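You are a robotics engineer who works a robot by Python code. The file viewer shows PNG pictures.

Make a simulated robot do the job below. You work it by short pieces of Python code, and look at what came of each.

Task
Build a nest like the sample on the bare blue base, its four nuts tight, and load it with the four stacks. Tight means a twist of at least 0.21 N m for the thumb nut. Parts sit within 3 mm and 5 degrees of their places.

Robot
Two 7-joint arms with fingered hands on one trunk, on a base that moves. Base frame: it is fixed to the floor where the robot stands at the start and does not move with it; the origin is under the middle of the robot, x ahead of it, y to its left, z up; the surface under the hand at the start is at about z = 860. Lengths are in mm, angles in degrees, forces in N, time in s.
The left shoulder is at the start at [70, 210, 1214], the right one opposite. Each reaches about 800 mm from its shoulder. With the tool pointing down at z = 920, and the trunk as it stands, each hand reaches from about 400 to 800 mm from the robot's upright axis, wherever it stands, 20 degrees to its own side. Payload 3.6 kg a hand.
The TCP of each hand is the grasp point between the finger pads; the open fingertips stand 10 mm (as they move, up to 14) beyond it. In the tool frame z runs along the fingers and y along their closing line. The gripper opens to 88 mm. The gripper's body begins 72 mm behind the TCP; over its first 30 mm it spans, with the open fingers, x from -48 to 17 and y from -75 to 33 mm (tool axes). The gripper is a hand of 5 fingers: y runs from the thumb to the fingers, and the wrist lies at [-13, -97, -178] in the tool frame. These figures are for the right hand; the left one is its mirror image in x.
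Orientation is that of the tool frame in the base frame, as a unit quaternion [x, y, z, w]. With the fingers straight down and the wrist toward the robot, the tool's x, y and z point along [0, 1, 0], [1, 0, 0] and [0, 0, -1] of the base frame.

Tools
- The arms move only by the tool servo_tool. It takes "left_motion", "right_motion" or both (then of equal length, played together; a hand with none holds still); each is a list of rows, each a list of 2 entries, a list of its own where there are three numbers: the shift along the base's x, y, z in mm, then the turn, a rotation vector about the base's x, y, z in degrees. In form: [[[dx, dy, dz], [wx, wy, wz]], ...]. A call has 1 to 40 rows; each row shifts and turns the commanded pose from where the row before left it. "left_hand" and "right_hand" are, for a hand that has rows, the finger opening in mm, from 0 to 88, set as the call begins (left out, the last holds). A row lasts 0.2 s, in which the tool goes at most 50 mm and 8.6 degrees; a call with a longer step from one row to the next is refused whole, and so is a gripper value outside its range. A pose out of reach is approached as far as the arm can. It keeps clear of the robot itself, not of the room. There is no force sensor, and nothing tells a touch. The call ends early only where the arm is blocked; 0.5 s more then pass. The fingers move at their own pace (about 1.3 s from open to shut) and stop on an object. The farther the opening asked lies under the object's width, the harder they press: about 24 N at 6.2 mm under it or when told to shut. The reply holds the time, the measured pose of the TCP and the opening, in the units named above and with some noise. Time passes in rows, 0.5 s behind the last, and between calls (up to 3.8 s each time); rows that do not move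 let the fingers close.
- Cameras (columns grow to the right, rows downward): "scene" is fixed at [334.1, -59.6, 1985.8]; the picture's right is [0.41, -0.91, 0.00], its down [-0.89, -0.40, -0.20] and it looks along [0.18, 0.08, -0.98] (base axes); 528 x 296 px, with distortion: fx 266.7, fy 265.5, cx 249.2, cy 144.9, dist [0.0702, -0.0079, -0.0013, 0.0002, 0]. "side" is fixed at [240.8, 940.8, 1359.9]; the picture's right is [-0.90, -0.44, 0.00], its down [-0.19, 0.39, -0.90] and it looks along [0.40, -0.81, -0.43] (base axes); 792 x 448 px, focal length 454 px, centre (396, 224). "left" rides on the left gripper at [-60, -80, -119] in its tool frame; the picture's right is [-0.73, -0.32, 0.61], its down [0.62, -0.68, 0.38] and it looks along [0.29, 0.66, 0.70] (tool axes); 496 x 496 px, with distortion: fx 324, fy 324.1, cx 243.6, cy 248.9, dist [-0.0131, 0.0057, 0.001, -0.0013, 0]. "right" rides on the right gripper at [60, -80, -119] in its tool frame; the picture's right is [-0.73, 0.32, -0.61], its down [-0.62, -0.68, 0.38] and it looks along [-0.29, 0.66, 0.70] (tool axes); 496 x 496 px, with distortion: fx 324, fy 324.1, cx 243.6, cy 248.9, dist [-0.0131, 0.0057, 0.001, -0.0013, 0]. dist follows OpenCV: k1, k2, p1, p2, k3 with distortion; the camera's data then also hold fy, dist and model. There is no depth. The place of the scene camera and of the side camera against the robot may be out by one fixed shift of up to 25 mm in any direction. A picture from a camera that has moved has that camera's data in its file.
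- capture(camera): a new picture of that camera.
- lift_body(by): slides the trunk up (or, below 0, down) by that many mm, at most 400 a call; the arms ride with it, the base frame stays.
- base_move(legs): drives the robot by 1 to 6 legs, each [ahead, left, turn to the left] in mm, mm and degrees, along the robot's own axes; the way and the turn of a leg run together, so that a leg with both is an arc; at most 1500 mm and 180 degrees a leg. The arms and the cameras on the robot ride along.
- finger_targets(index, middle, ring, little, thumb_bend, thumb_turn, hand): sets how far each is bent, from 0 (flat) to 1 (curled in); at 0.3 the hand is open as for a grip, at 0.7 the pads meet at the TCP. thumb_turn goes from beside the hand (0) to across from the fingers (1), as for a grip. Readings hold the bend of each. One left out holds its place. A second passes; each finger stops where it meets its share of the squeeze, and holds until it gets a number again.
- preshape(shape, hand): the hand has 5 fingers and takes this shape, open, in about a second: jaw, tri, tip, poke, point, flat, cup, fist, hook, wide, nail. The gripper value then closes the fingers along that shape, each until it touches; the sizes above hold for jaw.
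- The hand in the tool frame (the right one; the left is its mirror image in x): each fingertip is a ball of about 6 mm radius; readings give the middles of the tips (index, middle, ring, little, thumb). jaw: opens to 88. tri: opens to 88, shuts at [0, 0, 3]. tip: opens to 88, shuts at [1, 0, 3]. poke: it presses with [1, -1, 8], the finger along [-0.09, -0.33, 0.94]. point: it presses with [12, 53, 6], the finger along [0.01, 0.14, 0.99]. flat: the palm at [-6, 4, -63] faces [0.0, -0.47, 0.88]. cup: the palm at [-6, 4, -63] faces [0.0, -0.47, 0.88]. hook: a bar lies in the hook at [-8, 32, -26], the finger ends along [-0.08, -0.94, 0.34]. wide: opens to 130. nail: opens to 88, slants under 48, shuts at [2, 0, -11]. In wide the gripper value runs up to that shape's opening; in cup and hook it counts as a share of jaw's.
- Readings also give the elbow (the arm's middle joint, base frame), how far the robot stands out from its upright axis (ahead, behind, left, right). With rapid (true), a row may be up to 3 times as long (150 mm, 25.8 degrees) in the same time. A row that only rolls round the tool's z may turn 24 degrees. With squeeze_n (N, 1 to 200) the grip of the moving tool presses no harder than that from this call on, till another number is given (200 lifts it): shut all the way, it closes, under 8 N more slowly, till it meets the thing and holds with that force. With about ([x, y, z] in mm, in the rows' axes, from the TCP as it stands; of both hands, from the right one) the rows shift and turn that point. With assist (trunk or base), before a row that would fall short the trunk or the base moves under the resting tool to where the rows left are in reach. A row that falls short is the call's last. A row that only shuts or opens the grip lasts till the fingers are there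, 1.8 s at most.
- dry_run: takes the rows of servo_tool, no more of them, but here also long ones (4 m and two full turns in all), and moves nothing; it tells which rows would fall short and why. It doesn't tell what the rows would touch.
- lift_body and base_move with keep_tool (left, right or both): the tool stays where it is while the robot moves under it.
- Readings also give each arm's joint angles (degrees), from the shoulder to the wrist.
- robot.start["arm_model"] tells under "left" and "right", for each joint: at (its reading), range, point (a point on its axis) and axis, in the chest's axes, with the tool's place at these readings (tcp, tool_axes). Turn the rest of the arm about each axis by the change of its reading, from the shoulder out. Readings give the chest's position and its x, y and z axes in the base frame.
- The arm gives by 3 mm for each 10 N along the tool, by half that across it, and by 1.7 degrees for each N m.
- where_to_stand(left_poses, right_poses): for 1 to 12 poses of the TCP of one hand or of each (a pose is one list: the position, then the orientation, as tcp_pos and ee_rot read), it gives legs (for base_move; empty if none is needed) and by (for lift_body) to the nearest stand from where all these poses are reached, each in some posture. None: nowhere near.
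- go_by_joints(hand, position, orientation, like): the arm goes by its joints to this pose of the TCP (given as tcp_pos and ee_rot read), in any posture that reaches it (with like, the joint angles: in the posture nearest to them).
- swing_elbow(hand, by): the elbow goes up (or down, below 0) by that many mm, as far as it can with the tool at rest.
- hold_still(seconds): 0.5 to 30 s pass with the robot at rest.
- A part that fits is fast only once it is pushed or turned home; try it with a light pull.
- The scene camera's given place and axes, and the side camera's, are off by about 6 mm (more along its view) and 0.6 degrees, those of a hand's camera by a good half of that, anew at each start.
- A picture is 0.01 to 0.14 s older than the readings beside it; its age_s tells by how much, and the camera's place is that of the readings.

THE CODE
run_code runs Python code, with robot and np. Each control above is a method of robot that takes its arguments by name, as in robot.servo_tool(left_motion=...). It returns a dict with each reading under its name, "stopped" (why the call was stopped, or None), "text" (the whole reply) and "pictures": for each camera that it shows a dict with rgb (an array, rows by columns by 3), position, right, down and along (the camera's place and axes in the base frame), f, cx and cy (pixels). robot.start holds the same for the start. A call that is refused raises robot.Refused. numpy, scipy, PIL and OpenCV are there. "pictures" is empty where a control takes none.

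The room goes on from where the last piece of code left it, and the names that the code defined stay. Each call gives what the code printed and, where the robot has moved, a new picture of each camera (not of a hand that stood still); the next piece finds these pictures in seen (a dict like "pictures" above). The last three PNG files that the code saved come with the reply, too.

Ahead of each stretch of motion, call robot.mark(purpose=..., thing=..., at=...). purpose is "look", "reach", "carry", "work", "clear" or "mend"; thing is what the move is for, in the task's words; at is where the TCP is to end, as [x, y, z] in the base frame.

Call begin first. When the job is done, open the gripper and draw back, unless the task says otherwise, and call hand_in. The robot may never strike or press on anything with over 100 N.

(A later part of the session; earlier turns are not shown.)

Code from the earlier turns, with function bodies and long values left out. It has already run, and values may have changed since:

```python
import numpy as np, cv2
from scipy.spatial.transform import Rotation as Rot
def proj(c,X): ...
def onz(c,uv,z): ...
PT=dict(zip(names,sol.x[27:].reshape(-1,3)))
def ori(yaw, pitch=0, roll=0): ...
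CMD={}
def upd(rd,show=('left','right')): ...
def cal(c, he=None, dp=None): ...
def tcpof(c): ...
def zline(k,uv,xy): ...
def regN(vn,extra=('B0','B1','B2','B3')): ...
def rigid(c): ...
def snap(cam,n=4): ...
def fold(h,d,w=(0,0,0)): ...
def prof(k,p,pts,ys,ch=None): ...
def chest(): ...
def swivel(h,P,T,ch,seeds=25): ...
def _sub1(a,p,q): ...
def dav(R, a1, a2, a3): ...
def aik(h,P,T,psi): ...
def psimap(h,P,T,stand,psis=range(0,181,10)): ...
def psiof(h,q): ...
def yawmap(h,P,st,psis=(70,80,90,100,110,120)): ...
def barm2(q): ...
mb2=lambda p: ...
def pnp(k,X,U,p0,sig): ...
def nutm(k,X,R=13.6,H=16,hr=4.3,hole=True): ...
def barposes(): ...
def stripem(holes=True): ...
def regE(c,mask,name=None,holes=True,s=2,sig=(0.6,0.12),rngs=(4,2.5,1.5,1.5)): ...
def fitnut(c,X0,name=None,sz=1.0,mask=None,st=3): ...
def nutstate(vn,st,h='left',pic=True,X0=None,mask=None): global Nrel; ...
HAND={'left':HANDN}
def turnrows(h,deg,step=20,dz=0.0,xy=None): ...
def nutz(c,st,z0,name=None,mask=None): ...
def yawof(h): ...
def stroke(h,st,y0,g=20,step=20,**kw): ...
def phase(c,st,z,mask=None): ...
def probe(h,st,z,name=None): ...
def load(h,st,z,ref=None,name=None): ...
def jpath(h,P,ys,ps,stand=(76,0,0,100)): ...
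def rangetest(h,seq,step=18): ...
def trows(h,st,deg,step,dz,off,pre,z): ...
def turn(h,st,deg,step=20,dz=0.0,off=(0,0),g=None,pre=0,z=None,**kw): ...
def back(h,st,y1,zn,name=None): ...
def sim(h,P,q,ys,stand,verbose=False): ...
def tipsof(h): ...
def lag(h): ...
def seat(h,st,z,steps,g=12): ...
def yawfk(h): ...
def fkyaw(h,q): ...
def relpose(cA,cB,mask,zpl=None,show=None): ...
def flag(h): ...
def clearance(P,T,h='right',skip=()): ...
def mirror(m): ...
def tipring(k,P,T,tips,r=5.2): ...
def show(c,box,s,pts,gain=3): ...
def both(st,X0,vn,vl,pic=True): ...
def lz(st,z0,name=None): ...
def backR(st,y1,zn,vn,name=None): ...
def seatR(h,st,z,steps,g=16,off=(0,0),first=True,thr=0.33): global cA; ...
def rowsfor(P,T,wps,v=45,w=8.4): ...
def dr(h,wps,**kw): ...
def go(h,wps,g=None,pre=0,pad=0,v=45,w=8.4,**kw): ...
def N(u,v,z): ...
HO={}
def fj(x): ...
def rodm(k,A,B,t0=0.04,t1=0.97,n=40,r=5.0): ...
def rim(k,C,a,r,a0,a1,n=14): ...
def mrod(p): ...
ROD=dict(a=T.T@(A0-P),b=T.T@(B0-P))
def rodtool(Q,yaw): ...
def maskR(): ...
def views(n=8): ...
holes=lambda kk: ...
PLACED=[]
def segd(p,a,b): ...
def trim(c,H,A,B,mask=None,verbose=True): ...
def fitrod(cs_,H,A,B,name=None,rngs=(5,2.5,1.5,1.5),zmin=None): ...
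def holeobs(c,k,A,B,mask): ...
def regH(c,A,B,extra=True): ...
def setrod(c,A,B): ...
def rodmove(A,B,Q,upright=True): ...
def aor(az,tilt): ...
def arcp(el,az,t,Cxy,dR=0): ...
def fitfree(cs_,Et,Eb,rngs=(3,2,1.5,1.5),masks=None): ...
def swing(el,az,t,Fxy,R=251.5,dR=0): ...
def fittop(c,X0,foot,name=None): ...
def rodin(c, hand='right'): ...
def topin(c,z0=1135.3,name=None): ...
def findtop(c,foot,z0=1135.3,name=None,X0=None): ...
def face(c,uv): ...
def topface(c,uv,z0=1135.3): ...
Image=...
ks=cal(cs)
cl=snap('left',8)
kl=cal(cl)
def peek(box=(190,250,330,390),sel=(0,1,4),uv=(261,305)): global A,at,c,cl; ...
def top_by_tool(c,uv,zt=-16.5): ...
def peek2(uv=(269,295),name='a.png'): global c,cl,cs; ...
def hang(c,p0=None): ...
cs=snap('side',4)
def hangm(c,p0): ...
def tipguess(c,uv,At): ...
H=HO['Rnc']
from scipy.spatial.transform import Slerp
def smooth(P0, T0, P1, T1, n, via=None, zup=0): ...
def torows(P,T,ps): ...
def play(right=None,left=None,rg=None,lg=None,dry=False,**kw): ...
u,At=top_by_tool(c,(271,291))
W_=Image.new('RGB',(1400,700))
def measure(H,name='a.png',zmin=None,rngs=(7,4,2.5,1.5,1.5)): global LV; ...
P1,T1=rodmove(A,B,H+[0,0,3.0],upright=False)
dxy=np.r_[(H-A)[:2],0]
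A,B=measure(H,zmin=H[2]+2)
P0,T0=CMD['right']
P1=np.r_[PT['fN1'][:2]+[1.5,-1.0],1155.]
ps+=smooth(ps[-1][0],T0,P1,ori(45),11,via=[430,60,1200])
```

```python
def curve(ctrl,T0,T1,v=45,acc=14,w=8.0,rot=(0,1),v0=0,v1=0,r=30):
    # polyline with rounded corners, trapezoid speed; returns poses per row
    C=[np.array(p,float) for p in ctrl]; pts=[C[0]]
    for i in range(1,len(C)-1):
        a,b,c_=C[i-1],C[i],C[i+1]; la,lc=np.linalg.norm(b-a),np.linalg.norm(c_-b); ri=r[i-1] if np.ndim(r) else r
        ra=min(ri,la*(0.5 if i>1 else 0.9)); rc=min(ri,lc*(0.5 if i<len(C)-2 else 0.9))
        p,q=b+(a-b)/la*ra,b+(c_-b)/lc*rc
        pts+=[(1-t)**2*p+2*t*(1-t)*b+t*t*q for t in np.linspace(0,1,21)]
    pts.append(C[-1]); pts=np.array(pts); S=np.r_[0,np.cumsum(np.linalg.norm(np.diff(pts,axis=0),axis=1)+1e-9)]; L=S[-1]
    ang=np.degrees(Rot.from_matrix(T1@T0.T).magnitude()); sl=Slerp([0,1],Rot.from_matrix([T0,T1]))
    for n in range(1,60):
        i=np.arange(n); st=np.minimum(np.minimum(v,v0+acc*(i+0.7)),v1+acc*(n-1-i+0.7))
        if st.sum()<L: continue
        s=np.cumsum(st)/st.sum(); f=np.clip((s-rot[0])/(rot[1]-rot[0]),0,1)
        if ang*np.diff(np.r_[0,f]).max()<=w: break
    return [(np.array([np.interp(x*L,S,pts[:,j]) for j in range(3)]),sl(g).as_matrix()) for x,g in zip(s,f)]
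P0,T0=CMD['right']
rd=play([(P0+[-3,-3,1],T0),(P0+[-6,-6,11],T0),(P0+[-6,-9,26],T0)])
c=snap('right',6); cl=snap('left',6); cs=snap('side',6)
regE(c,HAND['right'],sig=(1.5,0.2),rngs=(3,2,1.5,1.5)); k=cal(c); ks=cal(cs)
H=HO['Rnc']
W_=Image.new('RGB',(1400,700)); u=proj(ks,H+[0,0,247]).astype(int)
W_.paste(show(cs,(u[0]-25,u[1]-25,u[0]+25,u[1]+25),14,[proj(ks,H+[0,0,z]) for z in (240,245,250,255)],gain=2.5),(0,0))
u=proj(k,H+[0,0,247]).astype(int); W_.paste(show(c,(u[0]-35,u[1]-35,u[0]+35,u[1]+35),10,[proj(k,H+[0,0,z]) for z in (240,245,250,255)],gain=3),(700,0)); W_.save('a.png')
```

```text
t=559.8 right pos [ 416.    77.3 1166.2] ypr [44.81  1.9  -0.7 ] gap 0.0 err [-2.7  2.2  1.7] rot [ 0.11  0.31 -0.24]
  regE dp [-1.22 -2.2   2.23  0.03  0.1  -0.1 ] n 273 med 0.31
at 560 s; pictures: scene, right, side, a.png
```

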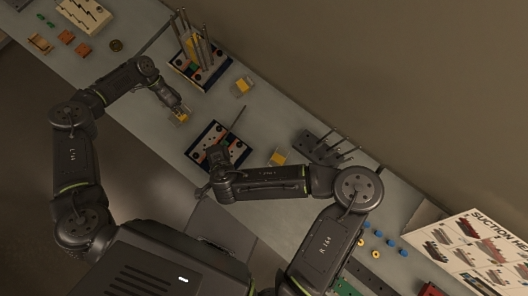

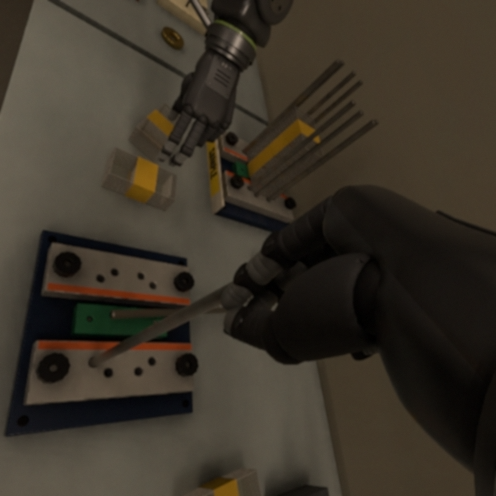

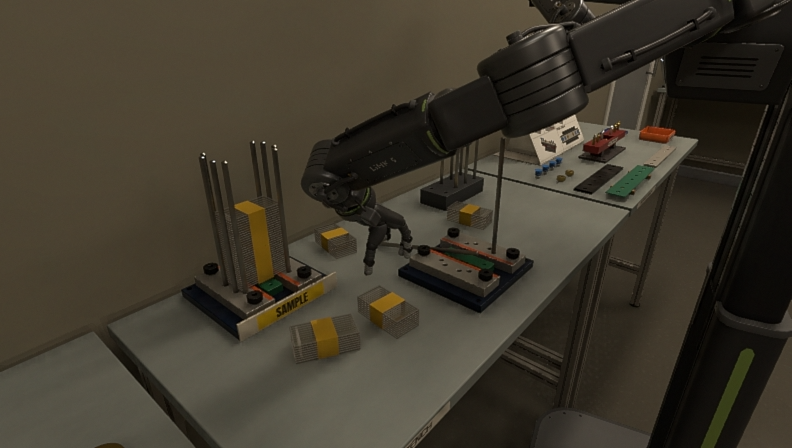

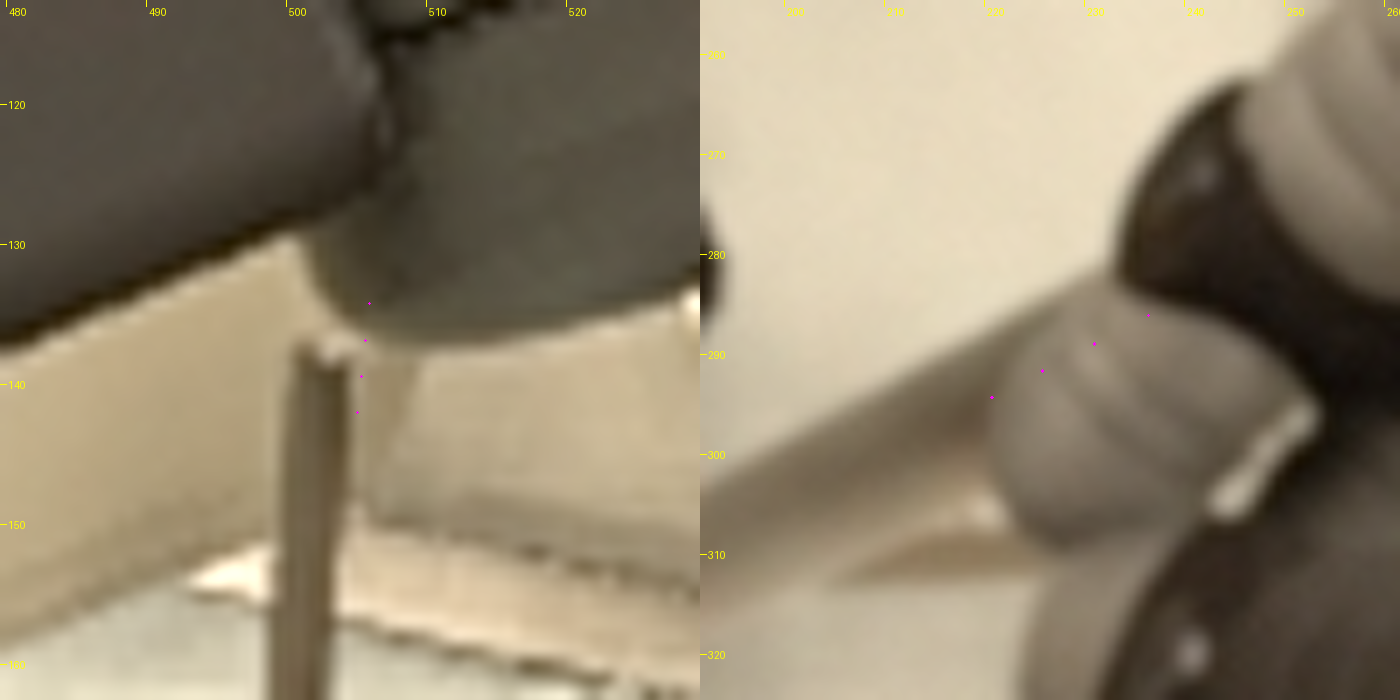

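```python
PLACED.remove('Rnc')
c,cl,cs=LV=views(6)
A0=H+[5,3,249]; B0=H+[0,0,-20.3]
regH(c,A0,B0)
A,B=fitrod([c,cl,cs],H,A0,B0,None,rngs=(6,4,2.5,1.5,1.5),zmin=H[2]+2)
PLACED.append('Rnc')
ks=cal(cs)
print('side z', [zline(ks,np.array([502.8,v]),A[:2]) for v in (137,137.5,138)])
W_=Image.new('RGB',(1400,800))
W_.paste(show(cs,(185,130,305,200),6,[],gain=2.2),(0,0))
W_.paste(show(cs,(185,250,305,315),6,[],gain=2.5),(0,420))
W_.paste(show(c,(240,55,390,215),4,[],gain=3),(760,0))
W_.save('a.png')
print([k_ for k_ in PT.keys()])
```

```text
regE dp [-1.26 -2.23  2.19  0.04  0.08 -0.12] n 273 med 0.39 |  regE dp [-1.33 -2.1  -2.08 -0.06 -0.09  0.03] n 223 med 0.3 |
   regH [ 0.3  -1.6  -1.52  0.06  0.   -0.11] 11 rms [0.47 0.23]
   trim right [0.02 0.09] 7 [0.2  0.14]
   trim left [-0.07  0.08] 6 [0.25 0.18]
   trim side [0.17 0.02] 6 [0.13 0.19]
  ROD tip-hole [  0.43   0.64 -23.24] top-hole [  5.57   0.55 246.11] tilt [ 1.09 -0.02] L 269.4 [('right', 126, 0.39), ('left', 119, 0.3), ('side', 120, 0.25)]
side z [(np.float64(1146.9999999997208), array([-0.21, -0.02])), (np.float64(1146.0499999997216), array([-0.26, -0.03])), (np.float64(1145.0999999997225), array([-0.31, -0.04]))]
['A0', 'A1', 'A2', 'A3', 'A4', 'A5', 'B0', 'B1', 'B2', 'B3', 'B4', 'B5', 'G0', 'G1', 'sFL', 'sFR', 'sNL', 'dF', 'dN', 'sNR', 'kFL', 'kNL', 'kNR', 'n1', 'n2', 'n3', 'n4', 'tN0', 'tN1', 'tN2', 'tN3', 'tF0', 'tF1', 'tF2', 'tF3', 'fN0', 'fN1', 'fN2', 'fN3', 'fF1', 'fF2', 'fF3', 'fF0', 'n1t']
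at 560 s; pictures: a.png
```

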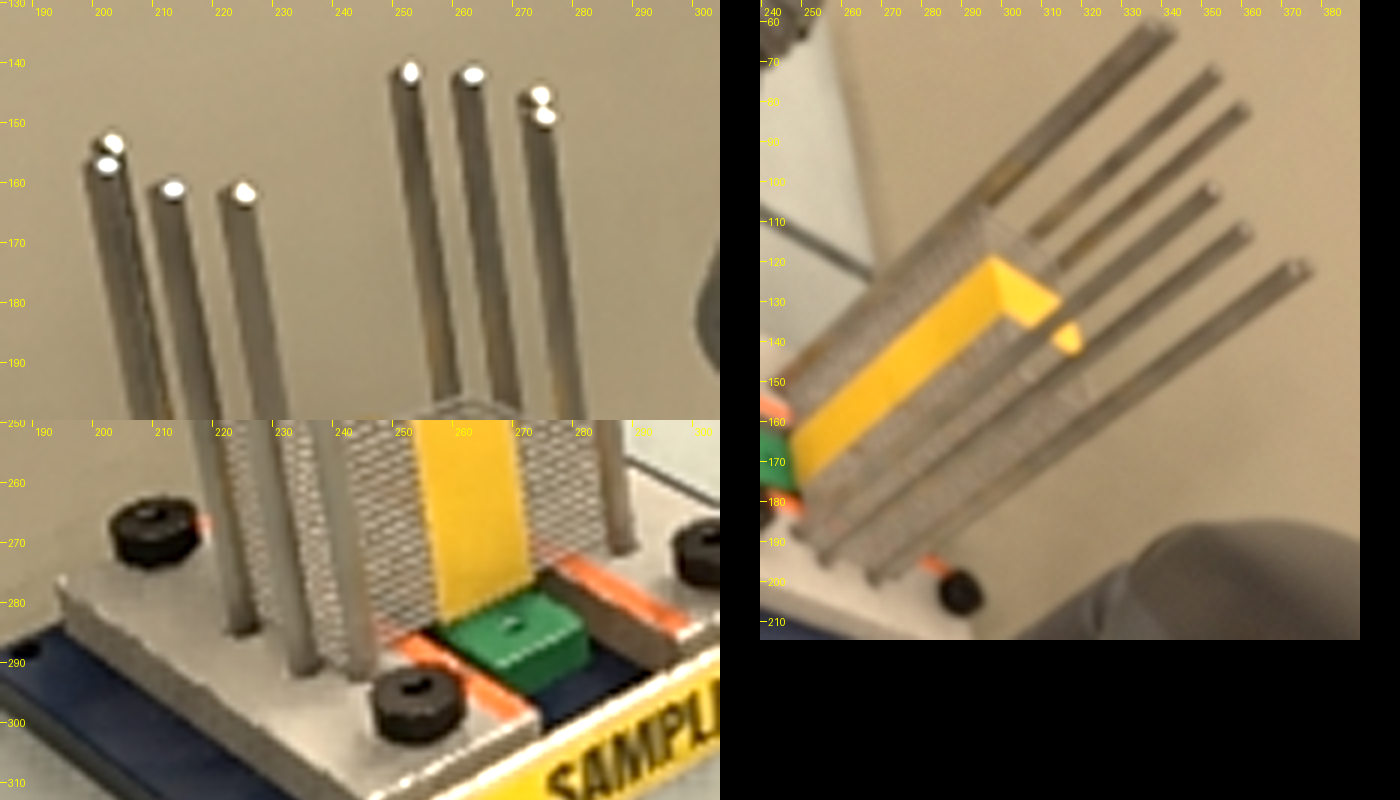

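```python
for f,t in [((224.8,284.3),(201.8,157.0)),((235.3,290.8),(212.8,161.0)),((244.6,291.6),(224.4,161.5)),((287.6,270.6),(274.7,148.8))]:
    F_=onz(ks,np.array(f),897.8); print(F_.round(1),zline(ks,np.array(t),F_[:2]))
for n in ['N1','N2','N3','F1','F2','F3']:
    print(n,PT['t'+n].round(1),PT['f'+n].round(1),proj(ks,PT['t'+n]).round(1))
show(cs,(435,90,490,115),20,[proj(ks,PT['t'+n]) for n in ['N1','N2','N3','F1','F2','F3']],gain=2).save('a.png')
show(cs,(485,125,520,150),25,[],gain=2).save('b.png')
```

```text
[851.9 437.3 897.8] (np.float64(1145.699999999722), array([-1.42,  0.27]))
[818.5 444.9 897.8] (np.float64(1145.9999999997217), array([-1.05,  0.18]))
[801.3 439.3 897.8] (np.float64(1145.749999999722), array([-2.01,  0.34]))
[777.  345.6 897.8] (np.float64(1145.4499999997222), array([-1.57,  0.18]))
N1 [ 627.  -223.6 1133.7] [ 628.9 -223.3  904.7] [461.  105.4]
N2 [ 614.8 -271.6 1133.7] [ 616.6 -271.6  904.7] [471.1 102.7]
N3 [ 602.5 -320.1 1133.7] [ 604.3 -320.1  904.7] [480.7 100. ]
F1 [ 676.1 -235.6 1133.7] [ 677.9 -235.6  904.7] [445.1 103. ]
F2 [ 663.9 -283.5 1133.7] [ 665.  -284.3  904.7] [455.4 100.4]
F3 [ 651.3 -332.4 1133.7] [ 652.4 -332.9  904.7] [465.3  97.9]
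at 560 s; pictures: a.png, b.png
```

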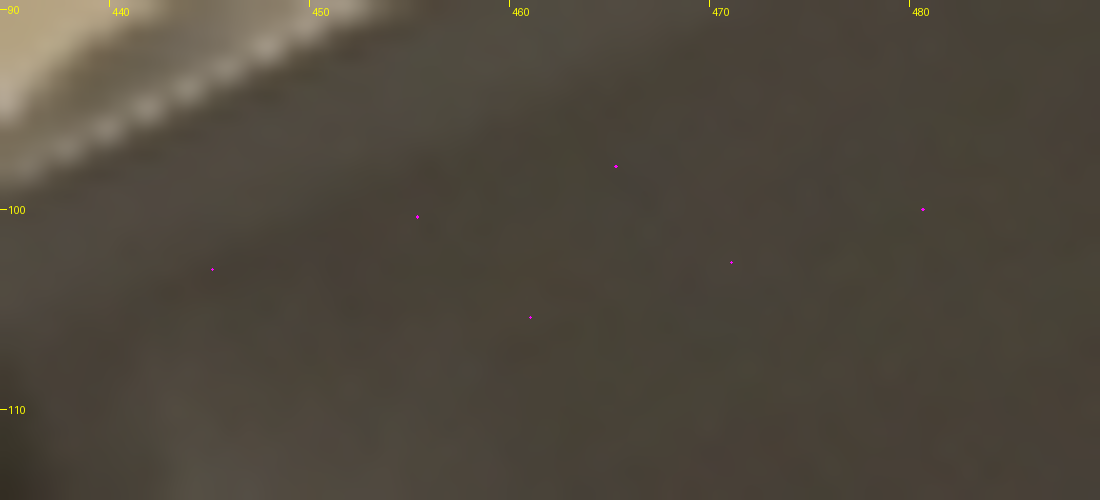

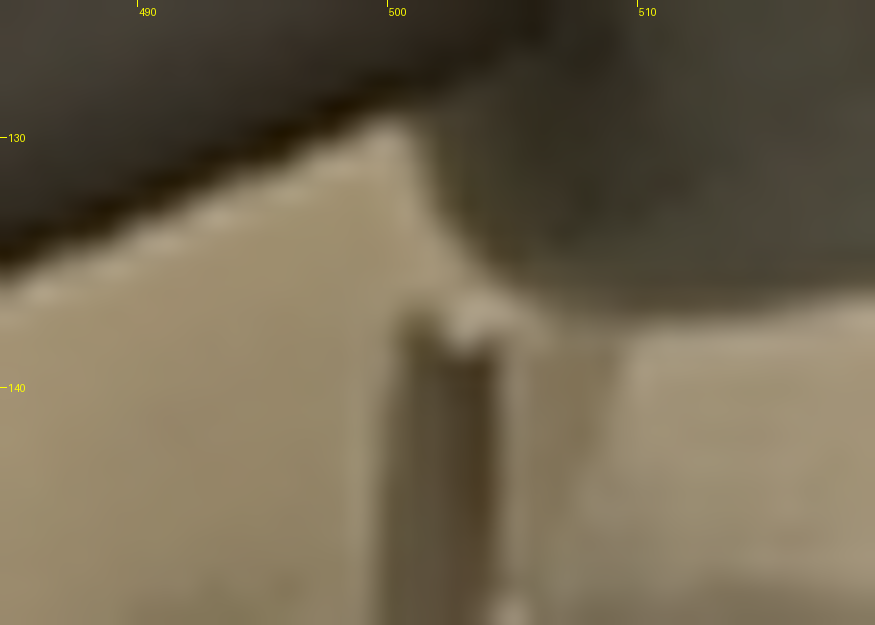

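```python
LEAN={'Rnc':A-H}
robot.mark(purpose='reach',thing='rod',at=[630,-223,1118.5])
rd=robot.preshape(shape='tip',hand='right')
P0,T0=CMD['right']
P1=np.r_[PT['fN1'][:2]+[0.5,-0.5],1154.]
rd=play(curve([P0,P0+[20,-30,6],P1+[-30,40,12],P1],T0,ori(45),v=48,acc=20),rg=8,squeeze_n=200)
print(rd['right_bend'],tipsof('right'))
```

```text
t=563.6 right pos [ 627.5 -222.3 1155.9] ypr [45.18  0.15 -0.06] gap 5.7 err [-1.9  1.5  1.9] rot [ 0.06 -0.15  0.18]
[0.65, 0.93, 0.95, 0.96, 0.67, 1.0] [[0.6, 10.1, 3.9], [-6.3, -3.4, -39.0], [0.7, -11.2, 2.2]]
at 564 s; pictures: scene, right, side
```

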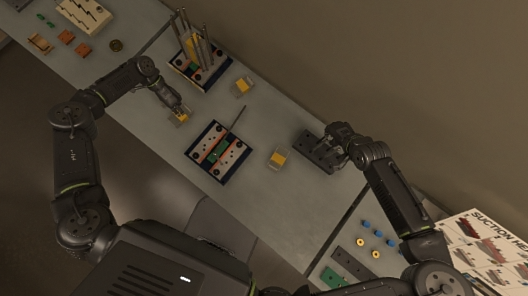

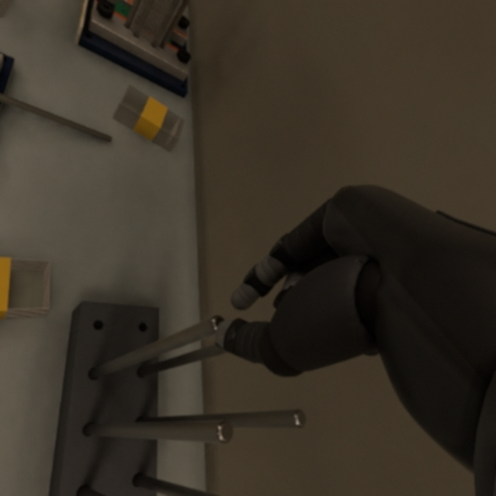

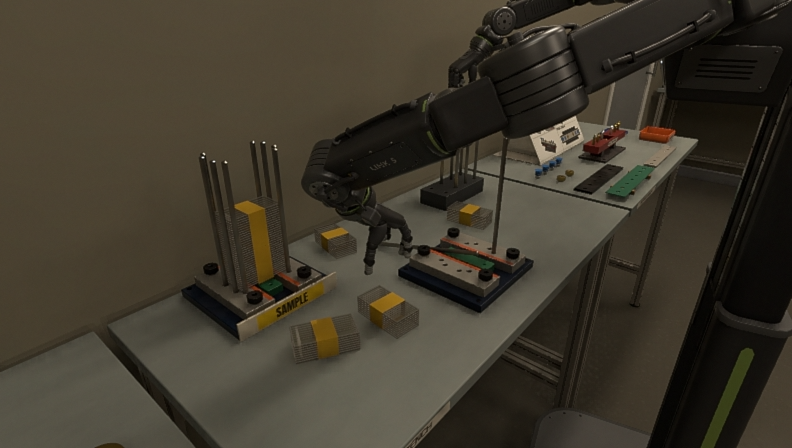

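```python
rd=robot.finger_targets(middle=0.685,thumb_bend=0.57,hand='right'); upd(rd,['right'])
print(rd['right_bend'],tipsof('right'))
c=snap('right',6); k=cal(c); P,T=tcpof(c)
show(c,(190,250,330,390),5,list(tipring(k,P,T,np.array(tipsof('right')))),gain=3).save('a.png')
```

```text
t=565.8 right pos [ 628.2 -220.5 1156.5] ypr [45.18  0.15 -0.06] gap 17.1 err [-1.2  3.3  2.5] rot [ 0.06 -0.15  0.18]
[0.65, 0.76, 0.95, 0.96, 0.6, 1.0] [[0.6, 10.1, 3.9], [-8.4, -0.3, -8.7], [-1.1, -22.2, 2.4]]
at 566 s; pictures: scene, right, side, a.png
```

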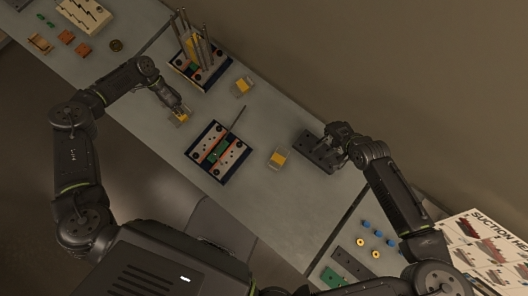

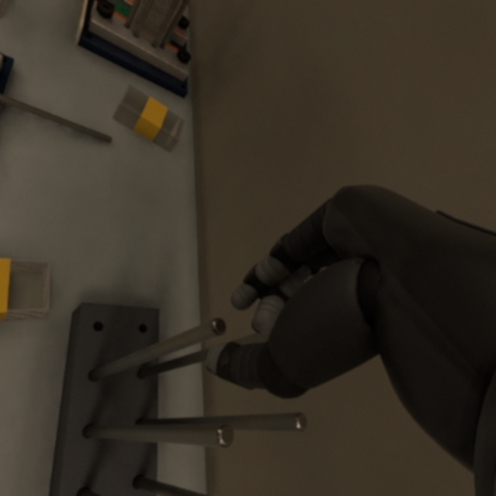

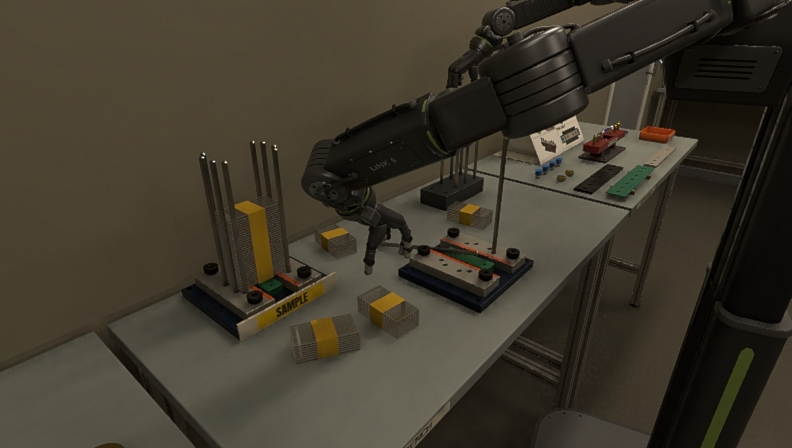

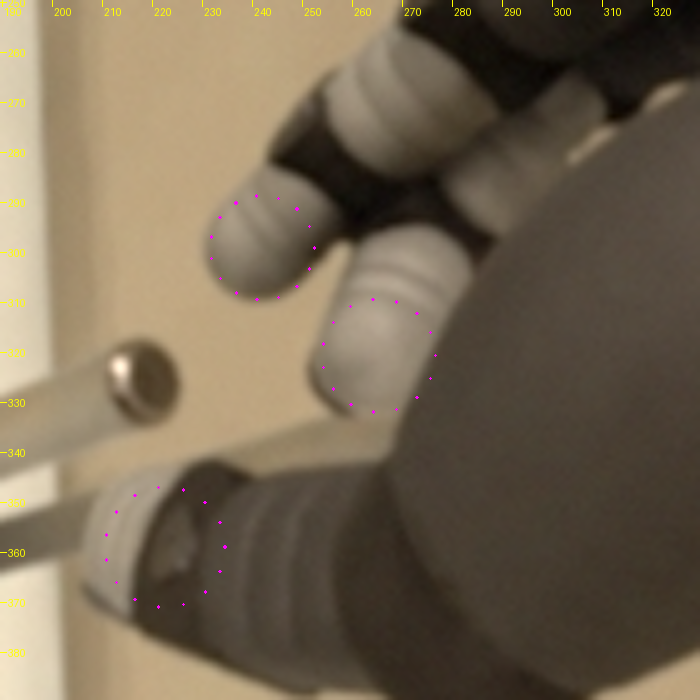

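```python
rd=robot.finger_targets(middle=0.685,hand='right'); upd(rd,['right'])
print(rd['right_bend'],tipsof('right'))
c=snap('right',6); k=cal(c); P,T=tcpof(c)
show(c,(190,250,330,390),5,list(tipring(k,P,T,np.array(tipsof('right')))),gain=3).save('a.png')
A,at=topface(c,(219,326))
```

```text
t=566.8 right pos [ 628.1 -220.5 1156.6] ypr [45.18  0.15 -0.06] gap 17.5 err [-1.3  3.3  2.6] rot [ 0.06 -0.15  0.18]
[0.65, 0.69, 0.95, 0.96, 0.6, 1.0] [[0.6, 10.1, 3.9], [-9.6, 8.2, 3.0], [-1.1, -22.2, 2.4]]
  face [220.42 325.66] top [ 629.58 -223.62 1135.3 ] in tool [-2.46  0.82 21.26] hand-cmd [-2.17  1.31  2.57]
at 567 s; pictures: scene, side, a.png
```

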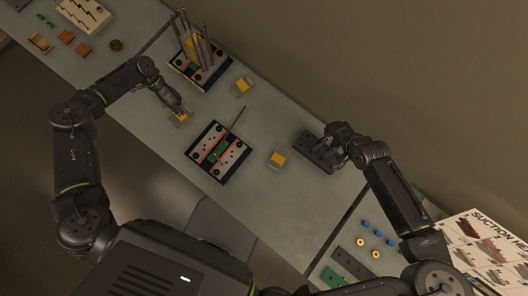

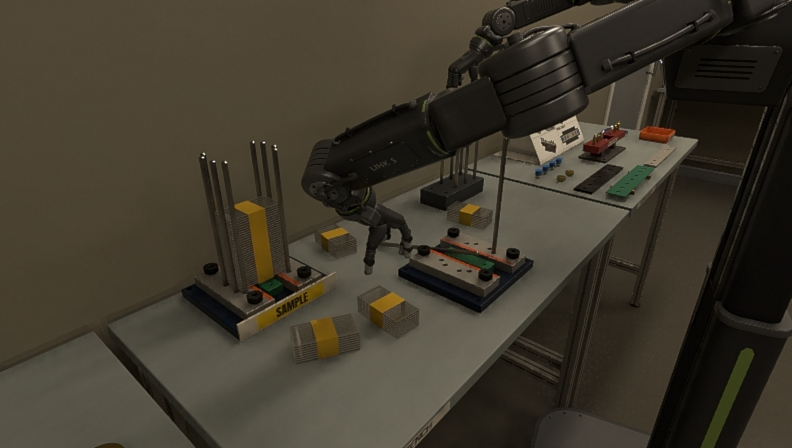

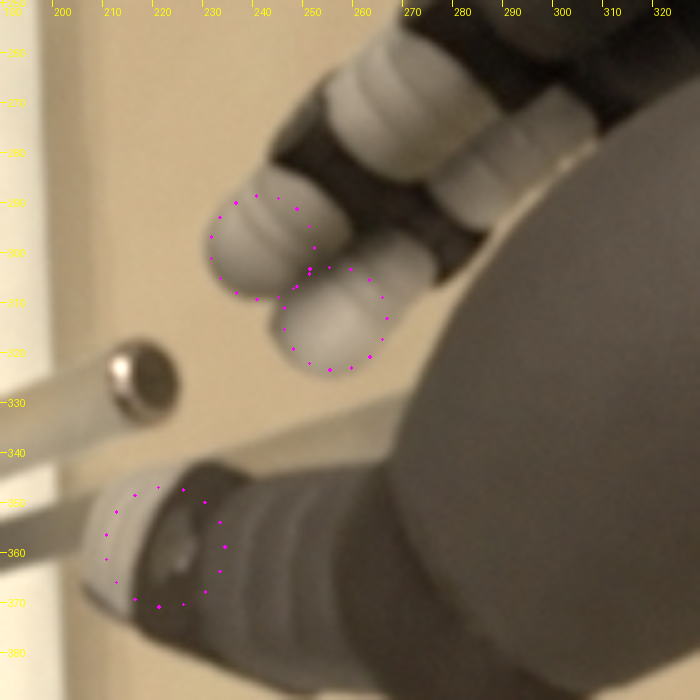

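```python
P0,T0=CMD['right']
def tl(T,x,y,z=0): return T@np.array([x,y,z],float)
d=tl(T0,at[0]+2.5,at[1]+2.0); dz=np.array([0,0,-(at[2]+16.5)])
ps=[(P0+d+dz*0.2,T0),(P0+d+dz*0.6,T0),(P0+d+dz*0.92,T0),(P0+d+dz+tl(T0,0,-3.0),T0)]
rd=play(ps)
c=snap('right',6); A,at=topface(c,(267,306))
if abs(at[0]+2.5)<1.8 and abs(at[1]-1)<2.5:
    rd=robot.finger_targets(thumb_bend=0.715,hand='right'); upd(rd,['right'])
    print(rd['right_bend'],tipsof('right'))
    c=snap('right',6); A,at=topface(c,(270,300))
k=cal(c); P,T=tcpof(c)
show(c,(190,250,330,390),5,list(tipring(k,P,T,np.array(tipsof('right'))))+[proj(k,A)],gain=3).save('a.png')
```

```text
t=568.0 right pos [ 627.9 -223.2 1118.8] ypr [45.18  0.11  0.04] gap 17.6 err [-1.4  0.7  2.6] rot [ 0.11 -0.04  0.18]
  face [266.18 305.83] top [ 629.84 -222.06 1135.3 ] in tool [ -1.49   0.91 -16.17] hand-cmd [-1.15  2.29  2.9 ]
t=569.2 right pos [ 628.1 -223.3 1118.7] ypr [45.18  0.15 -0.06] gap 2.8 err [-1.2  0.6  2.5] rot [ 0.06 -0.15  0.18]
[0.6, 0.66, 0.95, 0.96, 0.73, 1.0] [[0.9, 13.5, 4.7], [-8.7, 9.8, 4.0], [0.7, -3.2, 1.0]]
  face [271.54 293.93] top [ 635.39 -217.53 1135.3 ] in tool [ -2.02   8.02 -16.3 ] hand-cmd [-0.98  2.16  2.75]
at 569 s; pictures: scene, right, side, a.png
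```

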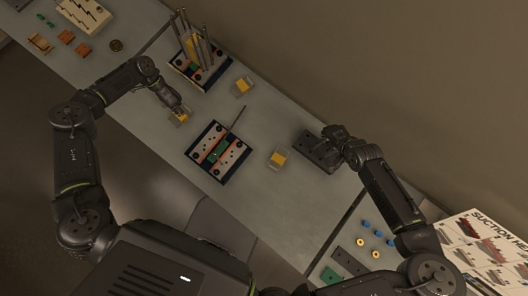

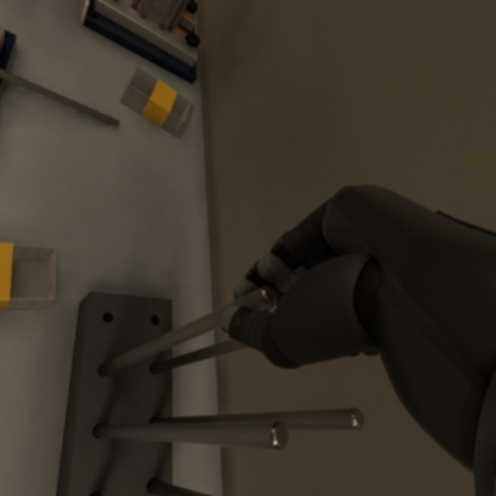

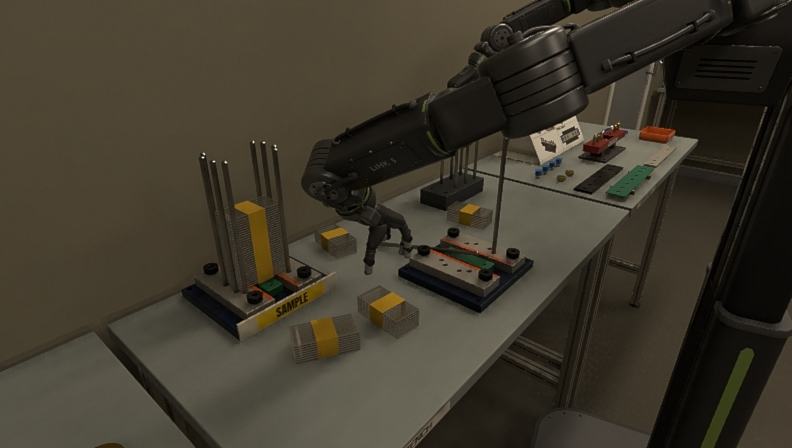

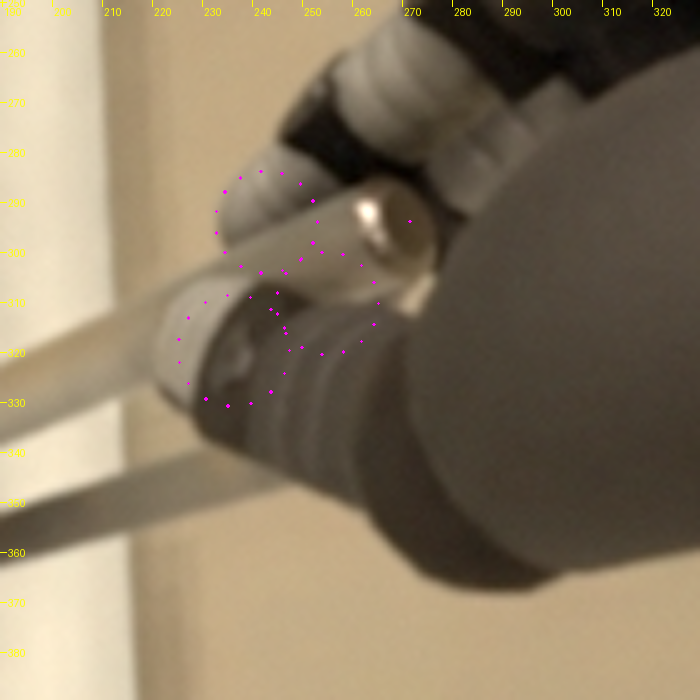

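```python
robot.mark(purpose='carry',thing='rod',at=[445,78,1128])
P0,T0=CMD['right']; d=tl(T0,0,-6.0)
rd=play([(P0+d+[0,0,2],T0),(P0+d+[0,0,14],T0),(P0+d+[0,0,30],T0),(P0+d+[0,0,46],T0),(P0+d+[0,0,57],T0)])
print(tipsof('right'))
c=snap('right',6); print(top_by_tool(c,(269,294)))
W_=Image.new('RGB',(1400,700)); W_.paste(show(c,(40,280,240,480),3,[],gain=3),(0,0)); W_.paste(show(c,(190,250,330,390),5,[],gain=3),(700,0)); W_.save('b.png')
```

```text
t=570.7 right pos [ 624.2 -225.3 1174.6] ypr [45.18  0.15 -0.06] gap 0.0 err [-0.8  2.9  1.4] rot [ 0.06 -0.15  0.18]
[[1.1, 9.6, 4.0], [-8.9, 7.9, 3.1], [-1.7, -4.6, 2.3]]
(array([262.7 , 291.67]), array([  2.86,   5.59, -16.5 ]))
at 571 s; pictures: scene, right, side, b.png
```

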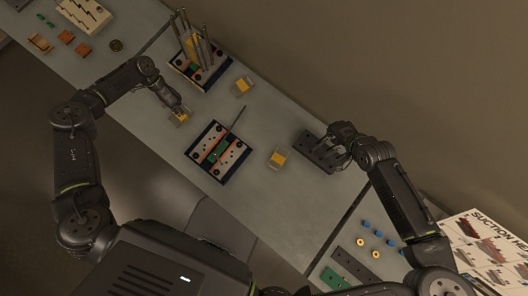

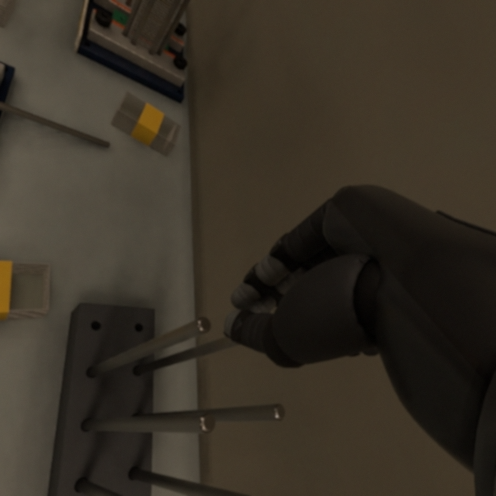

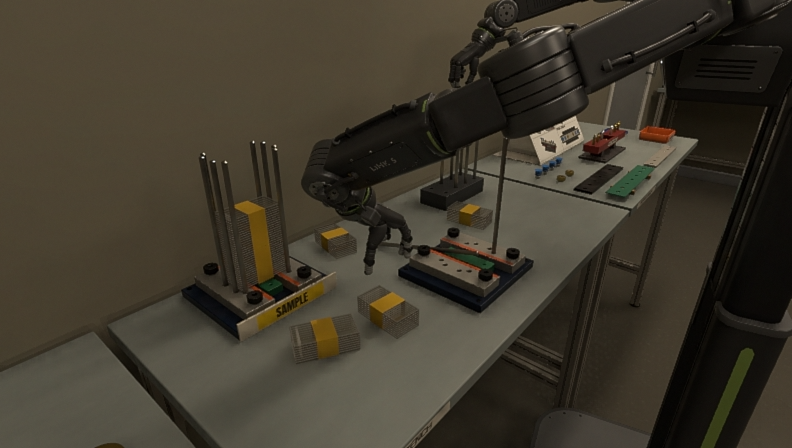

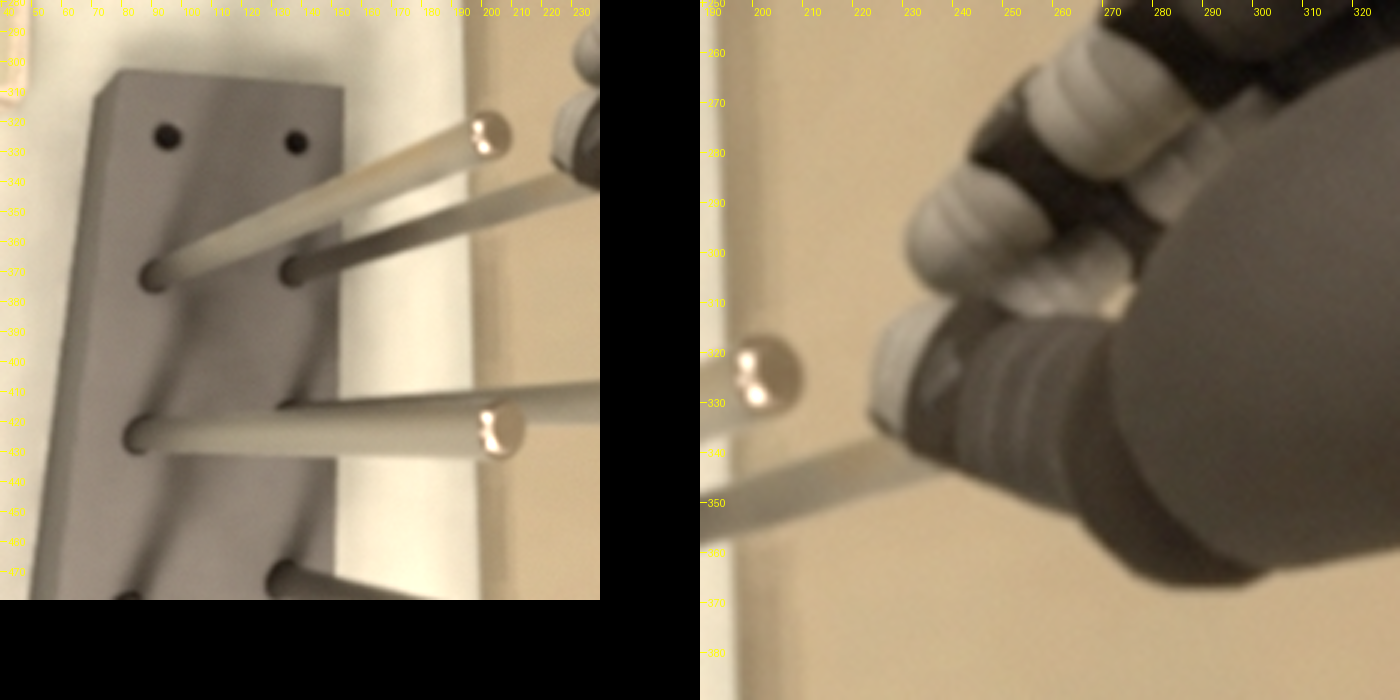

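```python
robot.mark(purpose='mend',thing='rod',at=[628,-223,1118.5])
A,at=topface(c,(203,325))
rd=robot.finger_targets(thumb_bend=0.58,hand='right'); upd(rd,['right'])
P0,T0=CMD['right']
d=tl(T0,at[0]+3.0,at[1]+2.0); dz=np.array([0,0,-(at[2]+16.5)])
ps=[(P0+d+dz*0.25,T0),(P0+d+dz*0.6,T0),(P0+d+dz*0.92,T0),(P0+d+dz+tl(T0,0,-4.0),T0)]
rd=play(ps)
c=snap('right',6); A,at=topface(c,(267,306))
if abs(at[0]+2.5)<1.8 and abs(at[1]-1.5)<2.5:
    rd=robot.finger_targets(thumb_bend=0.75,hand='right'); upd(rd,['right'])
    print(rd['right_bend'],tipsof('right'))
    c=snap('right',6)
k=cal(c); P,T=tcpof(c)
show(c,(200,250,310,360),7,list(tipring(k,P,T,np.array(tipsof('right')))),gain=3).save('a.png')
```

```text
face [205.68 323.92] top [ 630.94 -223.7  1135.3 ] in tool [-1.82  6.16 39.05] hand-cmd [0.27 1.4  1.11]
t=571.6 right pos [ 624.4 -225.4 1174.4] ypr [45.18  0.15 -0.06] gap 16.0 err [-0.6  2.8  1.2] rot [ 0.06 -0.15  0.18]
t=572.8 right pos [ 625.4 -222.1 1119.9] ypr [45.18  0.15 -0.06] gap 16.0 err [-1.8  2.3  2.2] rot [ 0.06 -0.15  0.18]
  face [265.87 306.17] top [ 627.01 -224.35 1135.3 ] in tool [ -1.45   0.73 -16.07] hand-cmd [-1.68  0.54  1.54]
t=574.1 right pos [ 625.3 -223.4 1119.8] ypr [45.18  0.21  0.09] gap 2.6 err [-1.9  1.   2.1] rot [ 0.21 -0.09  0.18]
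[0.57, 0.71, 0.95, 0.96, 0.71, 1.0] [[0.1, 16.9, 5.6], [-8.9, 3.2, 0.8], [0.8, -0.2, 0.7]]
at 574 s; pictures: scene, right, side, a.png
```

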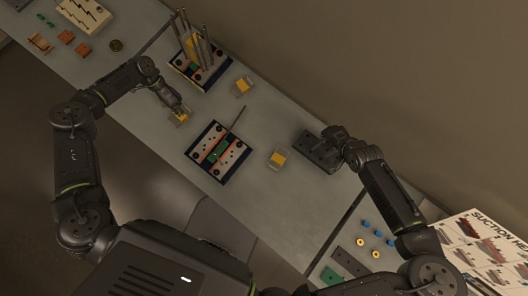

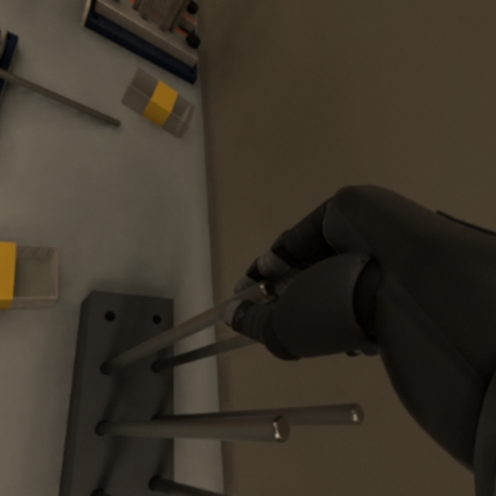

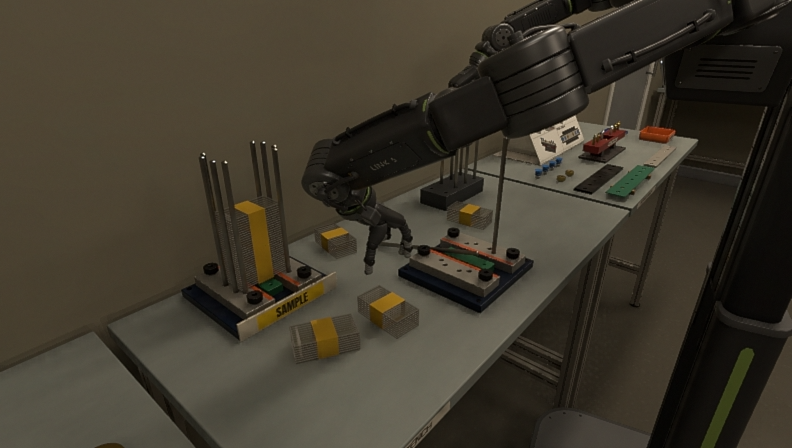

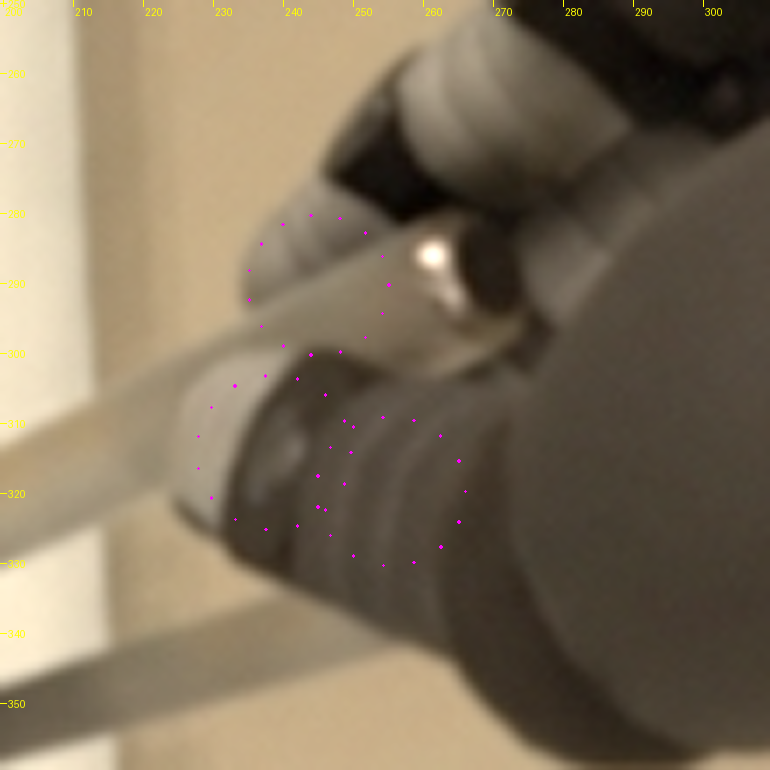

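```python
P0,T0=CMD['right']; d=tl(T0,1.5,-7.5)
rd=play([(P0+d*0.6,T0),(P0+d,T0),(P0+d+[0,0,5],T0),(P0+d+[0,0,12],T0)])
print(rd['right_bend'],tipsof('right'))
c=snap('right',6); k=cal(c); P,T=tcpof(c)
show(c,(200,250,310,360),7,list(tipring(k,P,T,np.array(tipsof('right')))),gain=3).save('a.png')
```

```text
t=575.5 right pos [ 620.5 -227.3 1131.2] ypr [45.18  0.15 -0.06] gap 2.6 err [-0.3  1.3  1.5] rot [ 0.06 -0.15  0.18]
[0.57, 0.72, 0.95, 0.96, 0.71, 1.0] [[0.1, 16.9, 5.6], [-8.9, 3.2, 0.8], [0.8, -0.2, 0.7]]
at 575 s; pictures: scene, right, side, a.png
```

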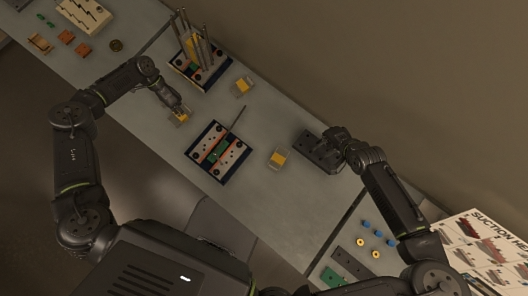

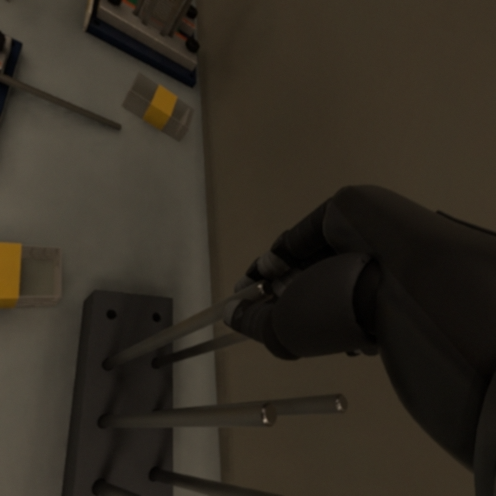

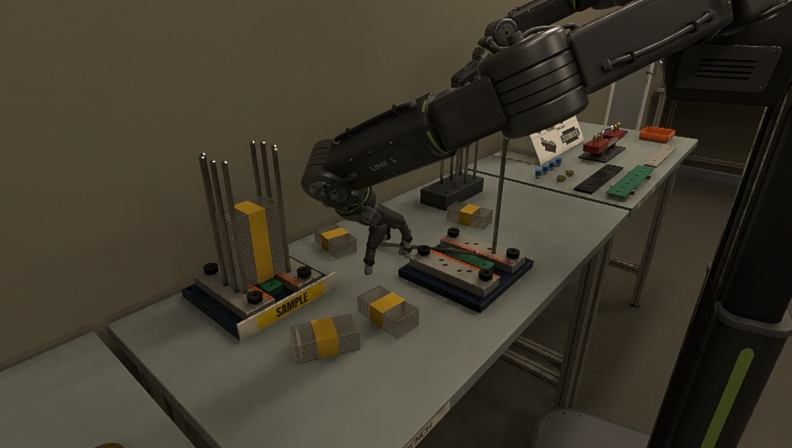

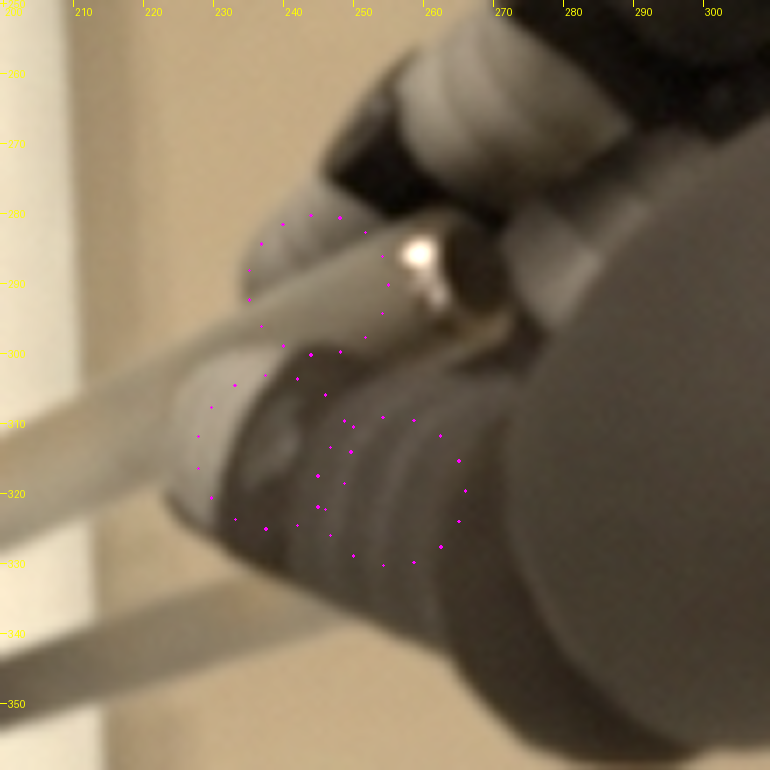

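```python
def hl(c,uv=(260,288),r=6):
    g=np.asarray(c['rgb'],float).sum(2); u0,v0=int(uv[0]),int(uv[1]); w=g[v0-r-4:v0+r+5,u0-r-4:u0+r+5]; j,i=np.unravel_index(np.argmax(w),w.shape)
    m=np.clip(w-0.6*w.max(),0,None); yy,xx=np.mgrid[:w.shape[0],:w.shape[1]]; m=m*((yy-j)**2+(xx-i)**2<10)
    return np.array([(m*xx).sum()/m.sum()+u0-r-4,(m*yy).sum()/m.sum()+v0-r-4]).round(2)
print(hl(c))
for i in range(2):
    rd=robot.hold_still(seconds=1.5); upd(rd,[]); c=snap('right',3); print(rd['time'],hl(c),tipsof('right'))
k=cal(c); P,T=tcpof(c)
show(c,(200,250,310,360),7,list(tipring(k,P,T,np.array(tipsof('right')))),gain=3).save('a.png')
```

```text
[259.41 285.87]
577.0 [259.43 285.92] [[0.1, 16.9, 5.6], [-8.9, 3.2, 0.8], [0.8, -0.2, 0.7]]
578.5 [259.43 285.92] [[0.1, 16.9, 5.6], [-8.9, 3.2, 0.8], [0.8, -0.2, 0.7]]
at 578 s; pictures: scene, side, a.png
```

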